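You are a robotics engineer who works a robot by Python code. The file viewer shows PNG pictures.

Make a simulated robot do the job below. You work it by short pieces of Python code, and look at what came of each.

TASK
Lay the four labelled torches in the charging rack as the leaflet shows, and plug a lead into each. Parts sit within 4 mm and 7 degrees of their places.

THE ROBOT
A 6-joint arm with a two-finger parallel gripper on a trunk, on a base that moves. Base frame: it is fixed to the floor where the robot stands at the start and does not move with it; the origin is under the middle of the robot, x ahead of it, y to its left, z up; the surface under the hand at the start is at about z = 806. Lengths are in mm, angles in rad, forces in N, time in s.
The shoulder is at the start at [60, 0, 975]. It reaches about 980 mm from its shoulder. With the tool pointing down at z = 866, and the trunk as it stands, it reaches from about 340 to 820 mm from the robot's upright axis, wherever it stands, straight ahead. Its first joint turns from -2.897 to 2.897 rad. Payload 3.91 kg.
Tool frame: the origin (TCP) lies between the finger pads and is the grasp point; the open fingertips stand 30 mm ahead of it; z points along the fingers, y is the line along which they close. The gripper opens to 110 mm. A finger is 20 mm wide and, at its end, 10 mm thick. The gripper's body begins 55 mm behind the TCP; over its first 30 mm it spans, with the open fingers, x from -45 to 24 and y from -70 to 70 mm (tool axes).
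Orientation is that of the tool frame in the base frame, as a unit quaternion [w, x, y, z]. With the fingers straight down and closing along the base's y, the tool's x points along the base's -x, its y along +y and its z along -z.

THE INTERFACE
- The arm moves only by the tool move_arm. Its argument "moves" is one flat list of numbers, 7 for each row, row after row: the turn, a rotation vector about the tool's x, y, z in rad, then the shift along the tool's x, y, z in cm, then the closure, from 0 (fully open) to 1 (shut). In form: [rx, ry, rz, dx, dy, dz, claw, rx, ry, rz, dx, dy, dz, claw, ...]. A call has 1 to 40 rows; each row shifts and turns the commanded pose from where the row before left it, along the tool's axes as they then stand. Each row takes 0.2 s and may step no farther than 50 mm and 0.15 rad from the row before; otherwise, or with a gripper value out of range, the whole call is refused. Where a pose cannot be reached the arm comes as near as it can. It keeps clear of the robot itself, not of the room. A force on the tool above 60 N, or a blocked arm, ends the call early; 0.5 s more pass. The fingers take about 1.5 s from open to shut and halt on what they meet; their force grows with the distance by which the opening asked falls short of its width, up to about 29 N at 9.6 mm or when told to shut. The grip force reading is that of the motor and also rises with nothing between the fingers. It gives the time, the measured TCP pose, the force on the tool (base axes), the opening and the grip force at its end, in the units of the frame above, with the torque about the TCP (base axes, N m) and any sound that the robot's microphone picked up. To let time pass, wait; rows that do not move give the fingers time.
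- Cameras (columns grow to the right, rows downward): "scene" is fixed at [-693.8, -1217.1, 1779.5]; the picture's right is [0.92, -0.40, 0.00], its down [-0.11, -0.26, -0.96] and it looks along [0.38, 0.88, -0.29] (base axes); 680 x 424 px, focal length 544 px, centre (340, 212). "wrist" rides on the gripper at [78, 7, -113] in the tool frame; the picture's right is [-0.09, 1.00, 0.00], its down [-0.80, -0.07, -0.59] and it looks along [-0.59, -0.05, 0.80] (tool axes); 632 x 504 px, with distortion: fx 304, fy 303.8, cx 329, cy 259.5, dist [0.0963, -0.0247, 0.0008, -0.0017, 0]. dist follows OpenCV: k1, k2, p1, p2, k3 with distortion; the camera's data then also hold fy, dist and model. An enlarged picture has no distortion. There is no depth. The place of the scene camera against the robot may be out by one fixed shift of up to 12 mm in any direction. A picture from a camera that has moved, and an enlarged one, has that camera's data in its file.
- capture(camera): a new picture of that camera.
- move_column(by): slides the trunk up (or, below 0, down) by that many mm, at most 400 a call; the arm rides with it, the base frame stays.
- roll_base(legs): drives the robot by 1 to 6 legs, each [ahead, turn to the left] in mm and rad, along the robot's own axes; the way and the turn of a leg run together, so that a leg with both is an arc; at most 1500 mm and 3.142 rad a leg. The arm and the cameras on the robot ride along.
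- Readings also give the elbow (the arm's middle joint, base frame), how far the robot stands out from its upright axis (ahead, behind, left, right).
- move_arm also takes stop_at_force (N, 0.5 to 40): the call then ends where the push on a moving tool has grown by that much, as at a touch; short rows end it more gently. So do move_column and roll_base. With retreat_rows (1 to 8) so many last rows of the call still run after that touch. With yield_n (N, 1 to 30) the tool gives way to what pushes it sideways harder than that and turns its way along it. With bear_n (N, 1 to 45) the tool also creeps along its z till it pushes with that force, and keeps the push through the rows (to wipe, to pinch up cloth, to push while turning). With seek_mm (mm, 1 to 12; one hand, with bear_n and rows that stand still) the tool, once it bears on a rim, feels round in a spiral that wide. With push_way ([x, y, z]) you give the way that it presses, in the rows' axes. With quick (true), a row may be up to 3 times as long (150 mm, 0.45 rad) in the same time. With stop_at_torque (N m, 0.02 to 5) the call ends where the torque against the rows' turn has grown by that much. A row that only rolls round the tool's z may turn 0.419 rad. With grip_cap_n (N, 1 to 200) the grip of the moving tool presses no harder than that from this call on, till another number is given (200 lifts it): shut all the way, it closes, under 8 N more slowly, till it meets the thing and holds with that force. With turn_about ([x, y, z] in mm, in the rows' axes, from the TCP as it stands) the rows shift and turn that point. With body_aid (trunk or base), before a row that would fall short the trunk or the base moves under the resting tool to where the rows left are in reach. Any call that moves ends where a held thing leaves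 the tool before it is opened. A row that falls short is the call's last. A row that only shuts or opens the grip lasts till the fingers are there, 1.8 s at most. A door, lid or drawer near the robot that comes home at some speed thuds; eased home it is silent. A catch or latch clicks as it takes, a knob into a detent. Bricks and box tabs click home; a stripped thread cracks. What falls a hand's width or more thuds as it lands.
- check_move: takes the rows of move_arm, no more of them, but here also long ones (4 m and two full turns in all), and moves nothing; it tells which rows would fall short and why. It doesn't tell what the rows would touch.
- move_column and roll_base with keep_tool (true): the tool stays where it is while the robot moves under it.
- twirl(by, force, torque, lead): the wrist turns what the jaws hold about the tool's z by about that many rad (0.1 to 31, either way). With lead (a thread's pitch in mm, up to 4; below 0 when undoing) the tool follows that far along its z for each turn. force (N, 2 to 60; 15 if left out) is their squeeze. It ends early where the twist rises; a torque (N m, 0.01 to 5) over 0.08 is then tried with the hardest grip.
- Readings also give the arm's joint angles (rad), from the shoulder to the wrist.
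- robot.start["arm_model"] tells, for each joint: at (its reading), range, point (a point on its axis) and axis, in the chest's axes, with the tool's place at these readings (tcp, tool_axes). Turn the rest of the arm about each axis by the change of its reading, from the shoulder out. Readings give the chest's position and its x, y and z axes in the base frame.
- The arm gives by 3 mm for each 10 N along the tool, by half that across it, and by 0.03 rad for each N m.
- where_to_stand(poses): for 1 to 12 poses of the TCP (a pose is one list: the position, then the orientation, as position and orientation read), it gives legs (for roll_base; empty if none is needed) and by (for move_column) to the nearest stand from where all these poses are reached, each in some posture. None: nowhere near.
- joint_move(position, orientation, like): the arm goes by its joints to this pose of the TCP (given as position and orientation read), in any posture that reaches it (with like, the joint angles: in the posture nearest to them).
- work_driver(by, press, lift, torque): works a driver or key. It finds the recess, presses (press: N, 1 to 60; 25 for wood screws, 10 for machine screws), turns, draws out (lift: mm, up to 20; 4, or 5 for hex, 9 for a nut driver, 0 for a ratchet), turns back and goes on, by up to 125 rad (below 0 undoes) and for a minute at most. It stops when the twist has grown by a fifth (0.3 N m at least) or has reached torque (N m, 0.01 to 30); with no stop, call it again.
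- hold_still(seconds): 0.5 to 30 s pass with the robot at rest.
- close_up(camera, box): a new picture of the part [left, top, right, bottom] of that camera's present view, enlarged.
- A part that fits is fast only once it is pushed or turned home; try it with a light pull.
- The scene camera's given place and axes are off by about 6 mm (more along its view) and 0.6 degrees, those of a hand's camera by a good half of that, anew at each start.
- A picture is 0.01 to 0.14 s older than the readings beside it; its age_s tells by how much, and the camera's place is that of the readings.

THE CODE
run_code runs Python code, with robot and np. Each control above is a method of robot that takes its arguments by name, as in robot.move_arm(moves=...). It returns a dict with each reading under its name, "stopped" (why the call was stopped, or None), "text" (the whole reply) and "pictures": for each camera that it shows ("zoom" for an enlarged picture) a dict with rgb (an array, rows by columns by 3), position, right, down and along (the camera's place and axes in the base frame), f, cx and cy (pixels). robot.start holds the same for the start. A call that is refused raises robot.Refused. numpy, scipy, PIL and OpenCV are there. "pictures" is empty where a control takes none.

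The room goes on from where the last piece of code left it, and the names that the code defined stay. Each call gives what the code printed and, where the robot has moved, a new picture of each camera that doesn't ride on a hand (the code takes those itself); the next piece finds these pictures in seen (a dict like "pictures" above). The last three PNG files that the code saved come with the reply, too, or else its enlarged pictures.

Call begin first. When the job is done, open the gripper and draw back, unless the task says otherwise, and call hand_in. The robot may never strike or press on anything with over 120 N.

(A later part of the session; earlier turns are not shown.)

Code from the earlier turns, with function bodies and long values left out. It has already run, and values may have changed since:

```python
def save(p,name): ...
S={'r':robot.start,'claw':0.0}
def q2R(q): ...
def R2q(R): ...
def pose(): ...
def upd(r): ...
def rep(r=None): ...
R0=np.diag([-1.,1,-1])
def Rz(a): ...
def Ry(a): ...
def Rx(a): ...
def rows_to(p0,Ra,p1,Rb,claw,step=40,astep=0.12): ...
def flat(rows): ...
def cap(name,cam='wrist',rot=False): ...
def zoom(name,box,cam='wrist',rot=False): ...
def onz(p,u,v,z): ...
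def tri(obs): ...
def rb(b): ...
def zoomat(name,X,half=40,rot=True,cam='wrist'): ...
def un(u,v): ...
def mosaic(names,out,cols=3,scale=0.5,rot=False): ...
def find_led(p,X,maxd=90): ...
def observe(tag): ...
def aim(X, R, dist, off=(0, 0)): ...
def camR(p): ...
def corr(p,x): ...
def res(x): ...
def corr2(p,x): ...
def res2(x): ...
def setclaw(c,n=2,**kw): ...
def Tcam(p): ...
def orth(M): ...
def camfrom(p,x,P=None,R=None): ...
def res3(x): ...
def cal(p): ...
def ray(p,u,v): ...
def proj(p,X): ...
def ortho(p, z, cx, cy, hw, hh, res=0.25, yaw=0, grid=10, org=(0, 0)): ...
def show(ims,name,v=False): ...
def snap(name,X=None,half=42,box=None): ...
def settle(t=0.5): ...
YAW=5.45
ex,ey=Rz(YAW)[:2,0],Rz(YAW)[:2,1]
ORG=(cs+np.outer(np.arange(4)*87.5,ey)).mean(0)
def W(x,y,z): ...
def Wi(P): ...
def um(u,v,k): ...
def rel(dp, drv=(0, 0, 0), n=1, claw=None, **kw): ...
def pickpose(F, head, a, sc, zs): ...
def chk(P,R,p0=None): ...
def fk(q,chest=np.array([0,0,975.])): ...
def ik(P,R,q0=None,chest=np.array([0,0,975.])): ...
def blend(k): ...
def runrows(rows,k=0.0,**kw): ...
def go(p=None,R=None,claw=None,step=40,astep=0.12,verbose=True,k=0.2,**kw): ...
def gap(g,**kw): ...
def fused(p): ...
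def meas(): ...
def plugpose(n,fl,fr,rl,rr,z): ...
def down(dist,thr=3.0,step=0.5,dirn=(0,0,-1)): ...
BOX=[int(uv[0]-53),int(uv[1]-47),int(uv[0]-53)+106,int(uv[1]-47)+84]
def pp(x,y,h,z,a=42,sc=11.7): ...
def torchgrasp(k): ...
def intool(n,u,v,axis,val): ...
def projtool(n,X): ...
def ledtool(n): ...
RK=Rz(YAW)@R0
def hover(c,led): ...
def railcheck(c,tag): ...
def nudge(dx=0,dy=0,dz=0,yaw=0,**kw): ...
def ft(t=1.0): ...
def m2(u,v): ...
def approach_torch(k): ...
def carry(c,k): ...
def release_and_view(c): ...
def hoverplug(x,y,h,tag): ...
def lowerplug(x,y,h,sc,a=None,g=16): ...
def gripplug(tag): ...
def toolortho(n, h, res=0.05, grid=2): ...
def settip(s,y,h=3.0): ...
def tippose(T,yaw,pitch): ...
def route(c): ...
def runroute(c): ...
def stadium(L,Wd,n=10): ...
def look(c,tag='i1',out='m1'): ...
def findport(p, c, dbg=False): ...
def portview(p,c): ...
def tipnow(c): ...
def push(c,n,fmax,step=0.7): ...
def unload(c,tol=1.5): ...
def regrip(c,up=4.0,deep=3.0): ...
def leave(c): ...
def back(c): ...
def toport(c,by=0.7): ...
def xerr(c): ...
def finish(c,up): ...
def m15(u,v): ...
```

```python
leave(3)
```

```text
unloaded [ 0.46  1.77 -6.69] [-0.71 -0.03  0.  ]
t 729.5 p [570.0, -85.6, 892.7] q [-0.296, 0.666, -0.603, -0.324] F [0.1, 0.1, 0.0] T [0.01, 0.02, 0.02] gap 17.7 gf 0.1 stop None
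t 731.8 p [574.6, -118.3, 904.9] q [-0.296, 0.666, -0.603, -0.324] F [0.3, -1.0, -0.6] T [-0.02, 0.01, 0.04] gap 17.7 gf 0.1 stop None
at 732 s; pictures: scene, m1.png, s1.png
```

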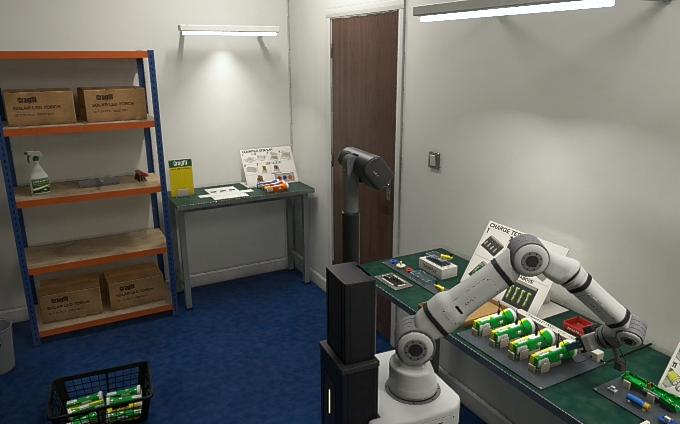

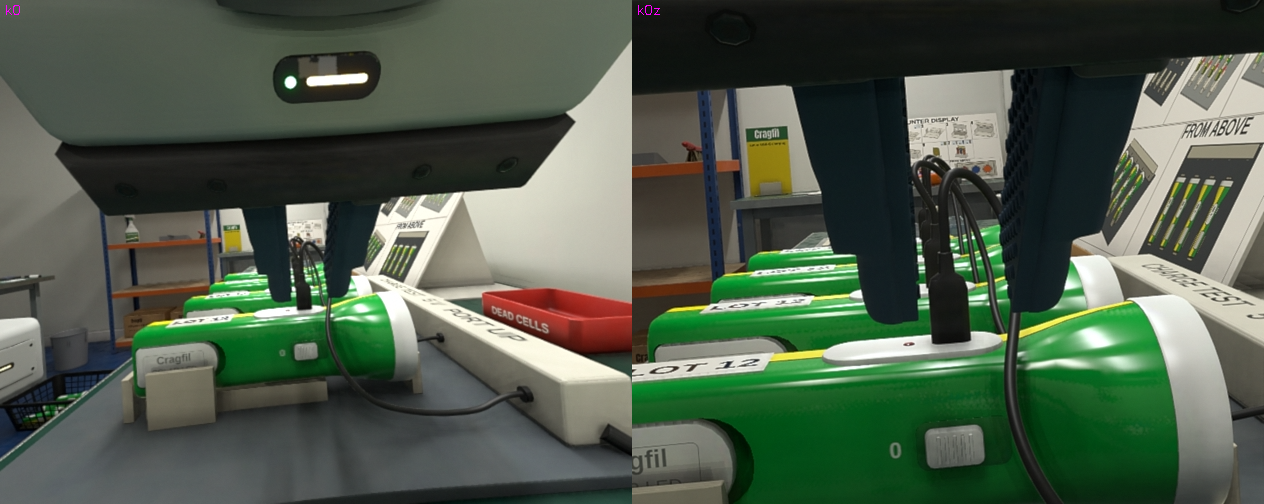

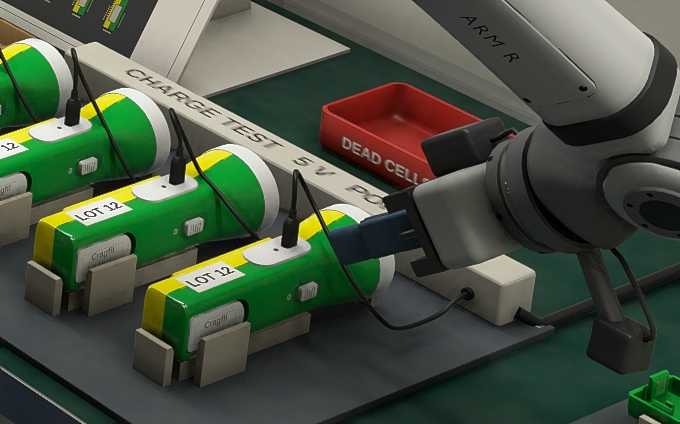

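```python
go(S['CP']+np.r_[-20*ey,25],step=8,verbose=False,stop_at_force=4)
go(S['CP']+[0,0,70],step=20,verbose=False)
go(W(20,-320,1010),Rz(YAW+70)@Ry(-25)@R0,verbose=False)
go(W(10,-280,1020),Rz(YAW+20)@Ry(5)@R0,claw=0,verbose=False)
R=Rz(YAW)@Ry(12)@R0; FL={}
for c in (3,2,1,0):
    go(aim(W(10,-87.5*c,850),R,300,(0,0)),R,claw=0,verbose=False); settle(); snap(f'F{c}',W(15,-87.5*c,850),half=118)
    p=snap(f'F{c}l',W(34,-87.5*c,861)); b=find_led(p,W(33.5,-87.5*c,861)); FL[c]=b; print(c,b and Wi(onz(f'F{c}l',b[0],b[1],861.2))-[0,-87.5*c,0])
show([ortho(f'F{c}',859.8,25,-87.5*c,42,105,res=0.27,yaw=YAW,org=ORG) for c in range(4)],'m1')
R=Rz(YAW)@Ry(-28)@R0
for c in (0,1,2,3):
    P=aim(W(35,-87.5*c,861),R,300,(0,0)); go(P,R,verbose=False); settle()
    p=snap(f'G{c}',W(40,-87.5*c,868),half=42); b=find_led(p,W(33.5,-87.5*c,861))
    if b and FL[c]:
        X,e=tri([(f'F{c}l',*FL[c][:2]),(f'G{c}',*b[:2])]); print(c,'LED',Wi(X)-[0,-87.5*c,0],e)
mosaic([f'G{c}' for c in range(4)],'m2',cols=2,scale=1,rot=True)
```

```text
3 [ 33.77   0.91 861.2 ]
2 [ 34.53   1.17 861.2 ]
1 [ 34.16   1.76 861.2 ]
0 [ 33.69   0.21 861.2 ]
0 LED [ 33.5    0.2  862.15] [0. 0.]
1 LED [ 34.17   1.58 861.15] [0.17 0.17]
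2 LED [ 34.59   0.89 860.87] [0.28 0.28]
3 LED [ 33.63   0.47 861.92] [0.44 0.44]
at 752 s; pictures: scene, m1.png, m2.png
```

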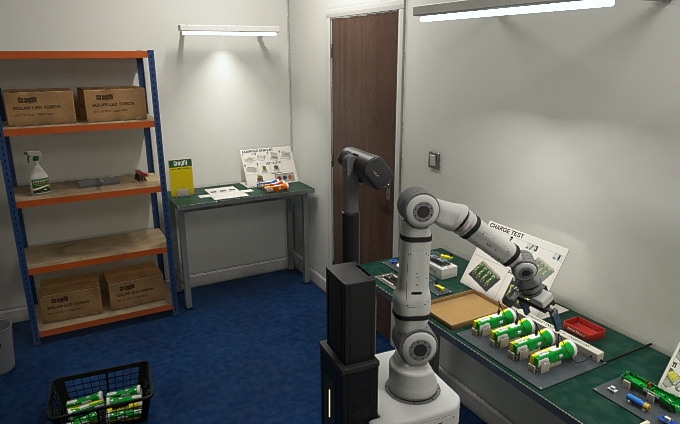

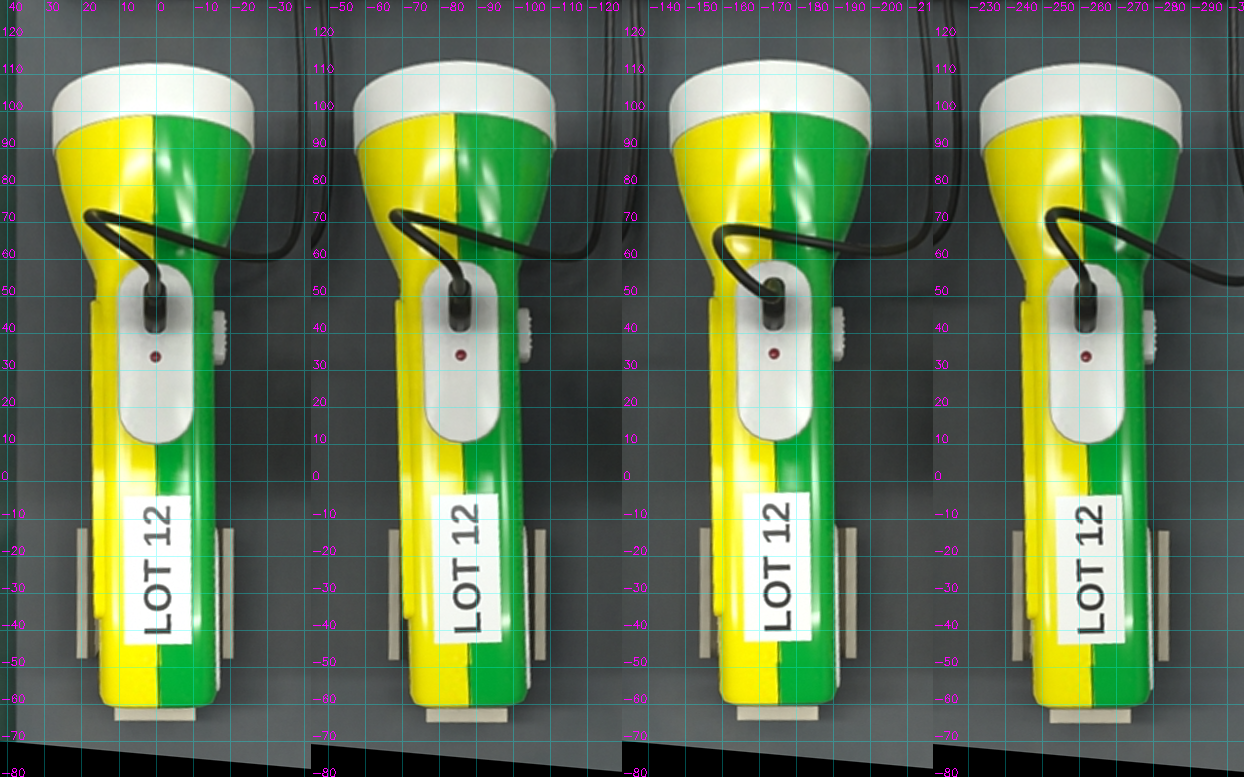

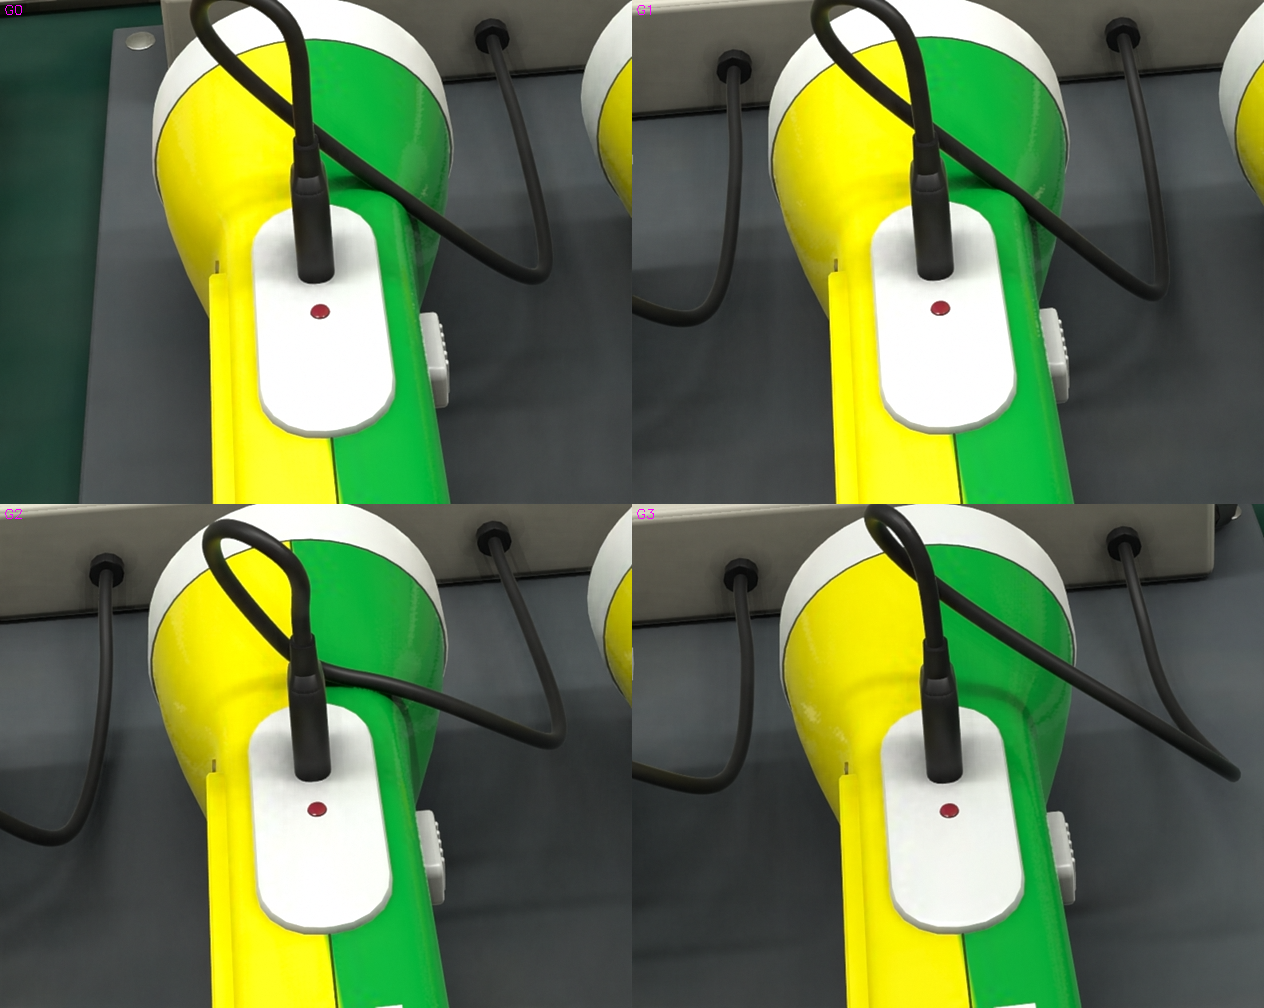

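```python
RC=Rz(YAW)@Ry(-12)@R0
def recentre_approach(c):
    P=W(12,-87.5*c+0.1,842)-RC@[0,0,30]
    go(np.r_[S['CP'][:2],max(S['CP'][2],985)],verbose=False)
    go(np.r_[P[:2]-15*ex,985],RC,claw=1-47/110,verbose=False)
    go(P+np.r_[-8*ex,40],RC,step=12,verbose=False,k=0.5,stop_at_force=3)
    go(P+np.r_[-2*ex,10],RC,step=5,verbose=False,k=0.5,stop_at_force=3)
    r=go(P,RC,step=3,verbose=False,k=0.0,stop_at_force=3); settle(); rep()
    Pm,Rm=meas(); print('tips',Wi(Pm+Rm@[0,0,30])-[0,-87.5*c,0],'yaw',np.degrees(np.arctan2(-Rm[0,1],Rm[1,1])))
    snap('u0'); mosaic(['u0'],'m1',cols=1,scale=1.3,rot=True)
    zoomat('s1',W(30,-87.5*c,890),40,rot=False,cam='scene')
recentre_approach(1)
```

```text
t 761.1 p [511.1, 117.9, 872.5] q [0.103, -0.046, 0.994, 0.005] F [0.8, 0.0, -0.3] T [0.02, 0.01, -0.02] gap 46.6 gf 0.1 stop None
tips [ 11.78  -0.51 842.35] yaw 5.338998646367976
at 761 s; pictures: scene, m1.png, s1.png
```

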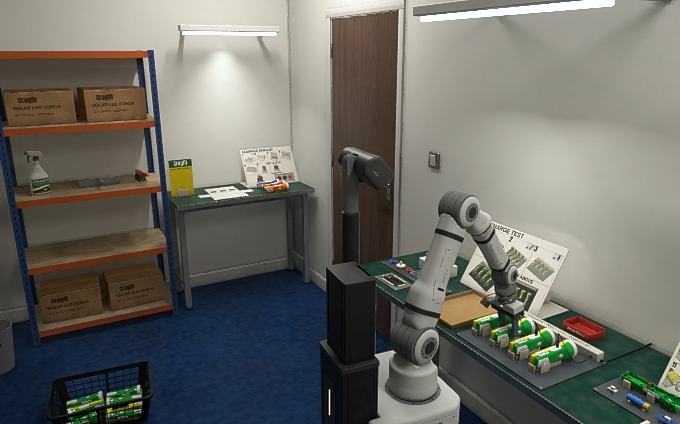

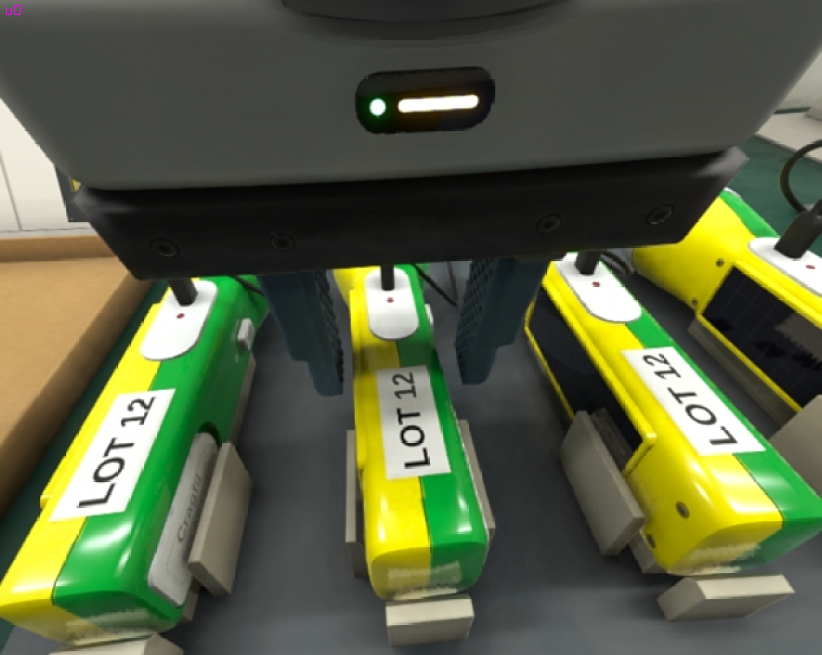

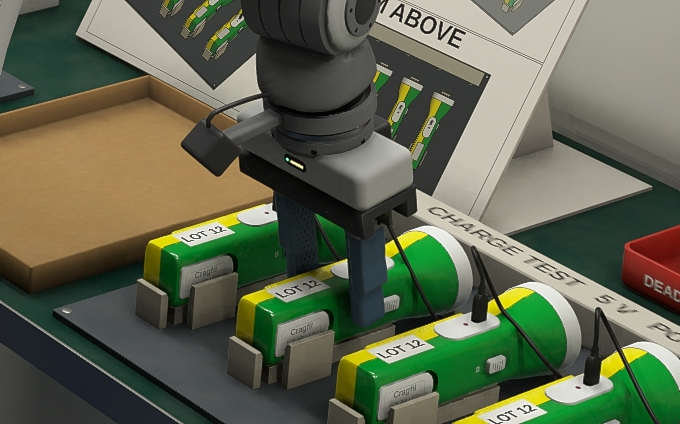

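```python
def squeeze_and_check(c):
    gap(38,grip_cap_n=15); r=setclaw(1.0,n=3,grip_cap_n=15); settle(); rep(); print(ft())
    gap(47,grip_cap_n=200); settle()
    go(S['CP']+np.r_[-8*ex,45],step=8,verbose=False,stop_at_force=4)
    go(S['CP']+np.r_[-8*ex,70],step=20,verbose=False)
    R=Rz(YAW)@Ry(12)@R0
    go(aim(W(10,-87.5*c,850),R,300,(0,0)),R,claw=0,verbose=False); settle(); snap(f'F{c}',W(15,-87.5*c,850),half=118)
    p=snap(f'F{c}l',W(34,-87.5*c,861)); b=find_led(p,W(33.5,-87.5*c,861)); FL[c]=b; print(c,b and Wi(onz(f'F{c}l',b[0],b[1],861.2))-[0,-87.5*c,0])
    show([ortho(f'F{c}',859.8,25,-87.5*c,42,105,res=0.22,yaw=YAW,org=ORG)],'m1')
nudge(0,0.4,0)
squeeze_and_check(1)
```

```text
t 764.1 p [510.5, 118.8, 871.7] q [0.107, -0.047, 0.993, 0.003] F [-0.1, 0.2, 1.0] T [0.0, -0.06, 0.0] gap 33.8 gf 12.8 stop None
(array([0.53, 0.25, 0.5 ]), array([-33.66, -36.97,   0.  ]))
1 [ 33.76   0.69 861.2 ]
at 772 s; pictures: scene, m1.png
```

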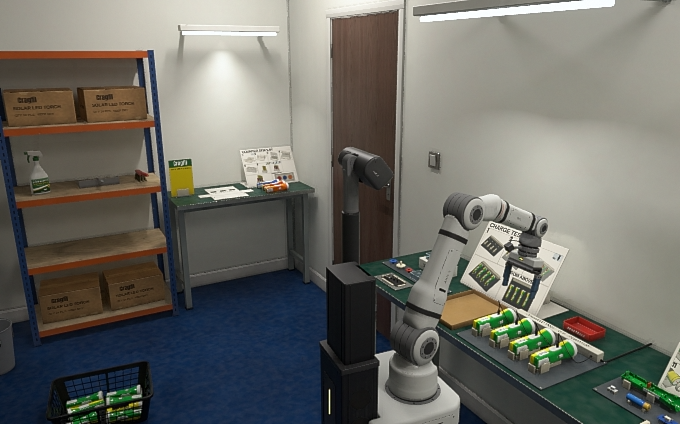

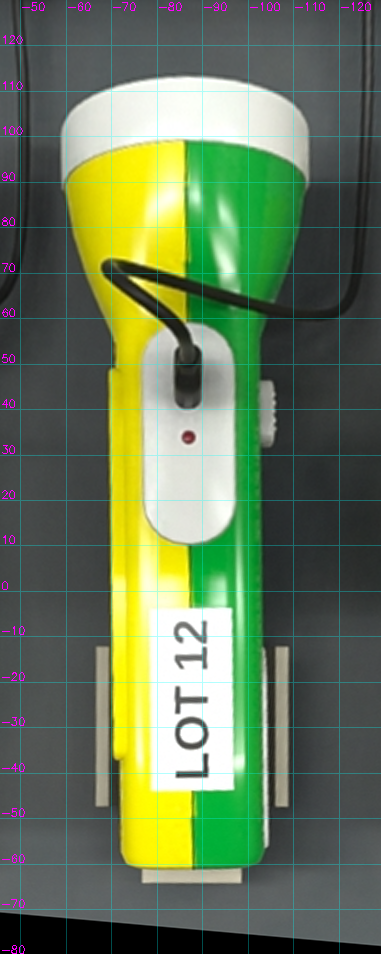

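```python
recentre_approach(3)
Pm,Rm=meas(); e=Wi(Pm+Rm@[0,0,30])[1]+262.5
if not S['r']['stopped']:
    nudge(0,-0.2-e,0)
    squeeze_and_check(3)
```

```text
t 781.3 p [526.4, -54.3, 872.0] q [0.103, -0.046, 0.994, 0.004] F [-0.6, -0.3, 0.0] T [0.01, 0.01, -0.02] gap 47.5 gf 0.1 stop None
tips [ 11.59   0.76 842.56] yaw 5.298106949394231
t 784.7 p [527.0, -55.0, 871.9] q [0.102, -0.048, 0.994, 0.005] F [0.3, -0.1, 0.7] T [0.0, -0.06, 0.03] gap 34.1 gf 13.2 stop None
(array([ 0.23, -0.73,  1.1 ]), array([ 47.87, -24.66,  30.  ]))
3 [ 33.84   0.2  861.2 ]
at 792 s; pictures: scene, s1.png, m1.png
```

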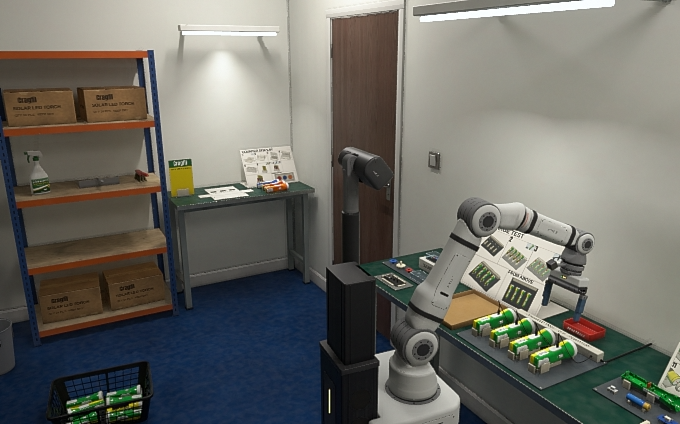

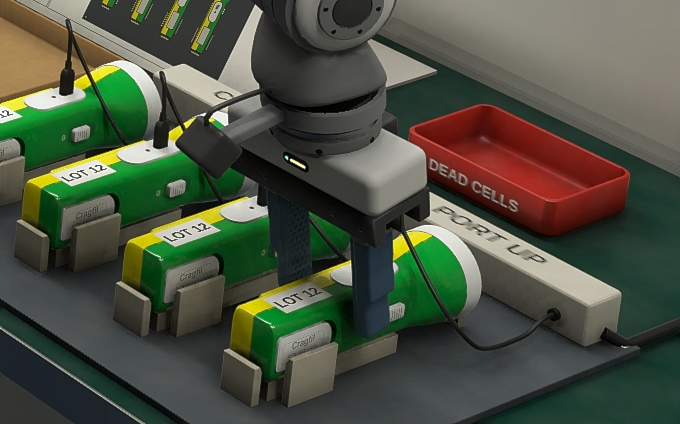

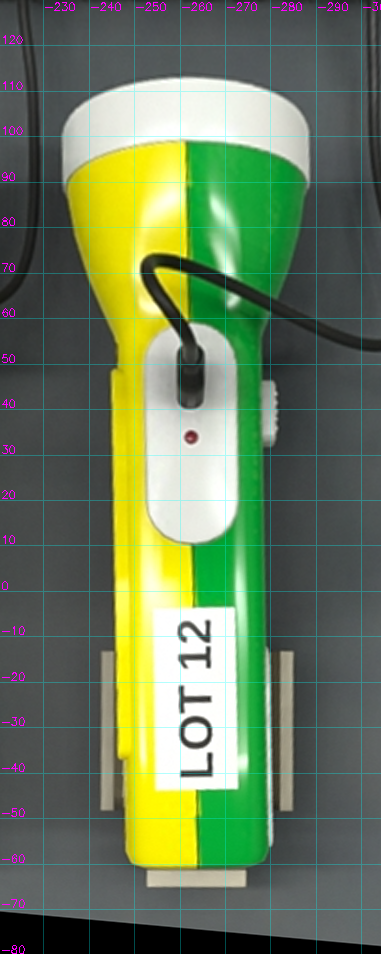

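```python
go([450,40,1100],RK,claw=0,verbose=False)
go([421,84,1100],R0,claw=0); settle(4); rep()
snap('fin',box=[170,40,530,310]); mosaic(['fin'],'m1',cols=1,scale=1.6,rot=True)
zoomat('s1',W(30,-60,860),62,rot=False,cam='scene')
zoomat('s2',W(40,-130,865),35,rot=False,cam='scene')
```

```text
t 794.7 p [421.4, 84.1, 1099.3] q [-0.002, 0.0, 1.0, -0.001] F [-0.6, 0.0, -0.3] T [0.01, -0.01, 0.04] gap 110.1 gf 0.1 stop None
   err [ 0.59 -1.25 -0.77] [-0.13  0.23 -0.04]
t 798.7 p [421.3, 84.5, 1099.3] q [-0.003, 0.0, 1.0, 0.0] F [0.1, 0.0, 0.2] T [0.01, 0.02, -0.01] gap 110.1 gf 0.1 stop None
at 799 s; pictures: scene, m1.png, s1.png, s2.png
```

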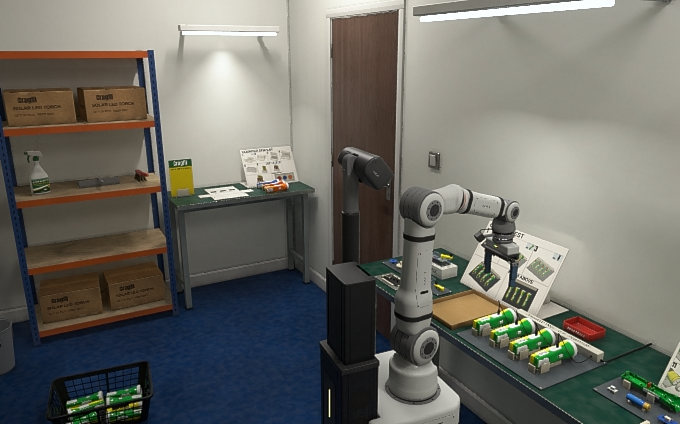

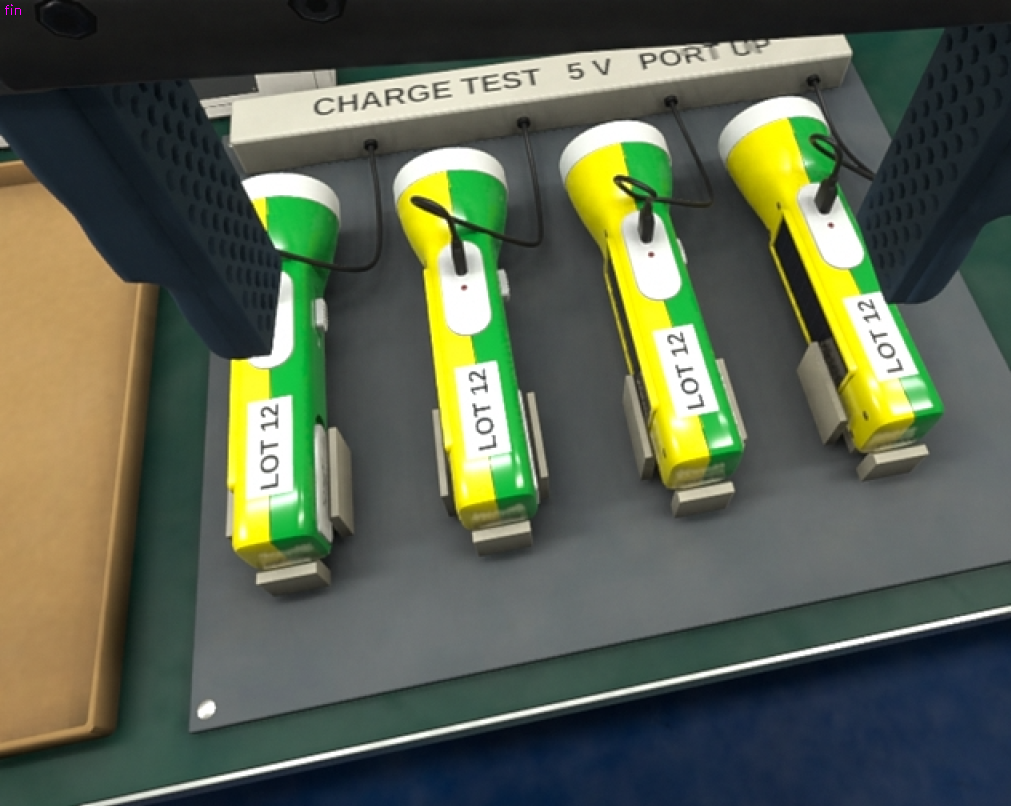

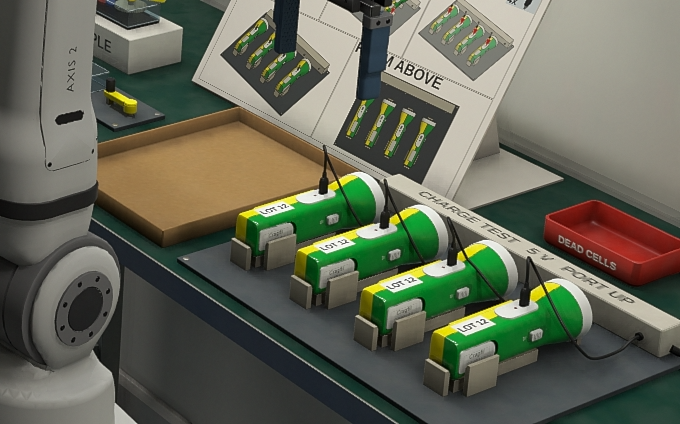

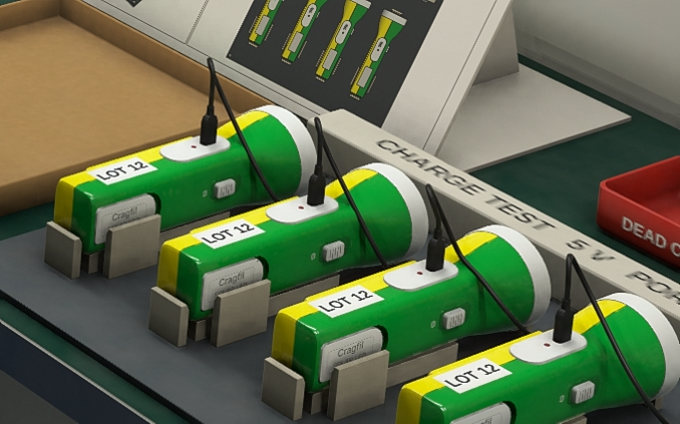

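Request:
hand_in()

```text
Handed in.
```

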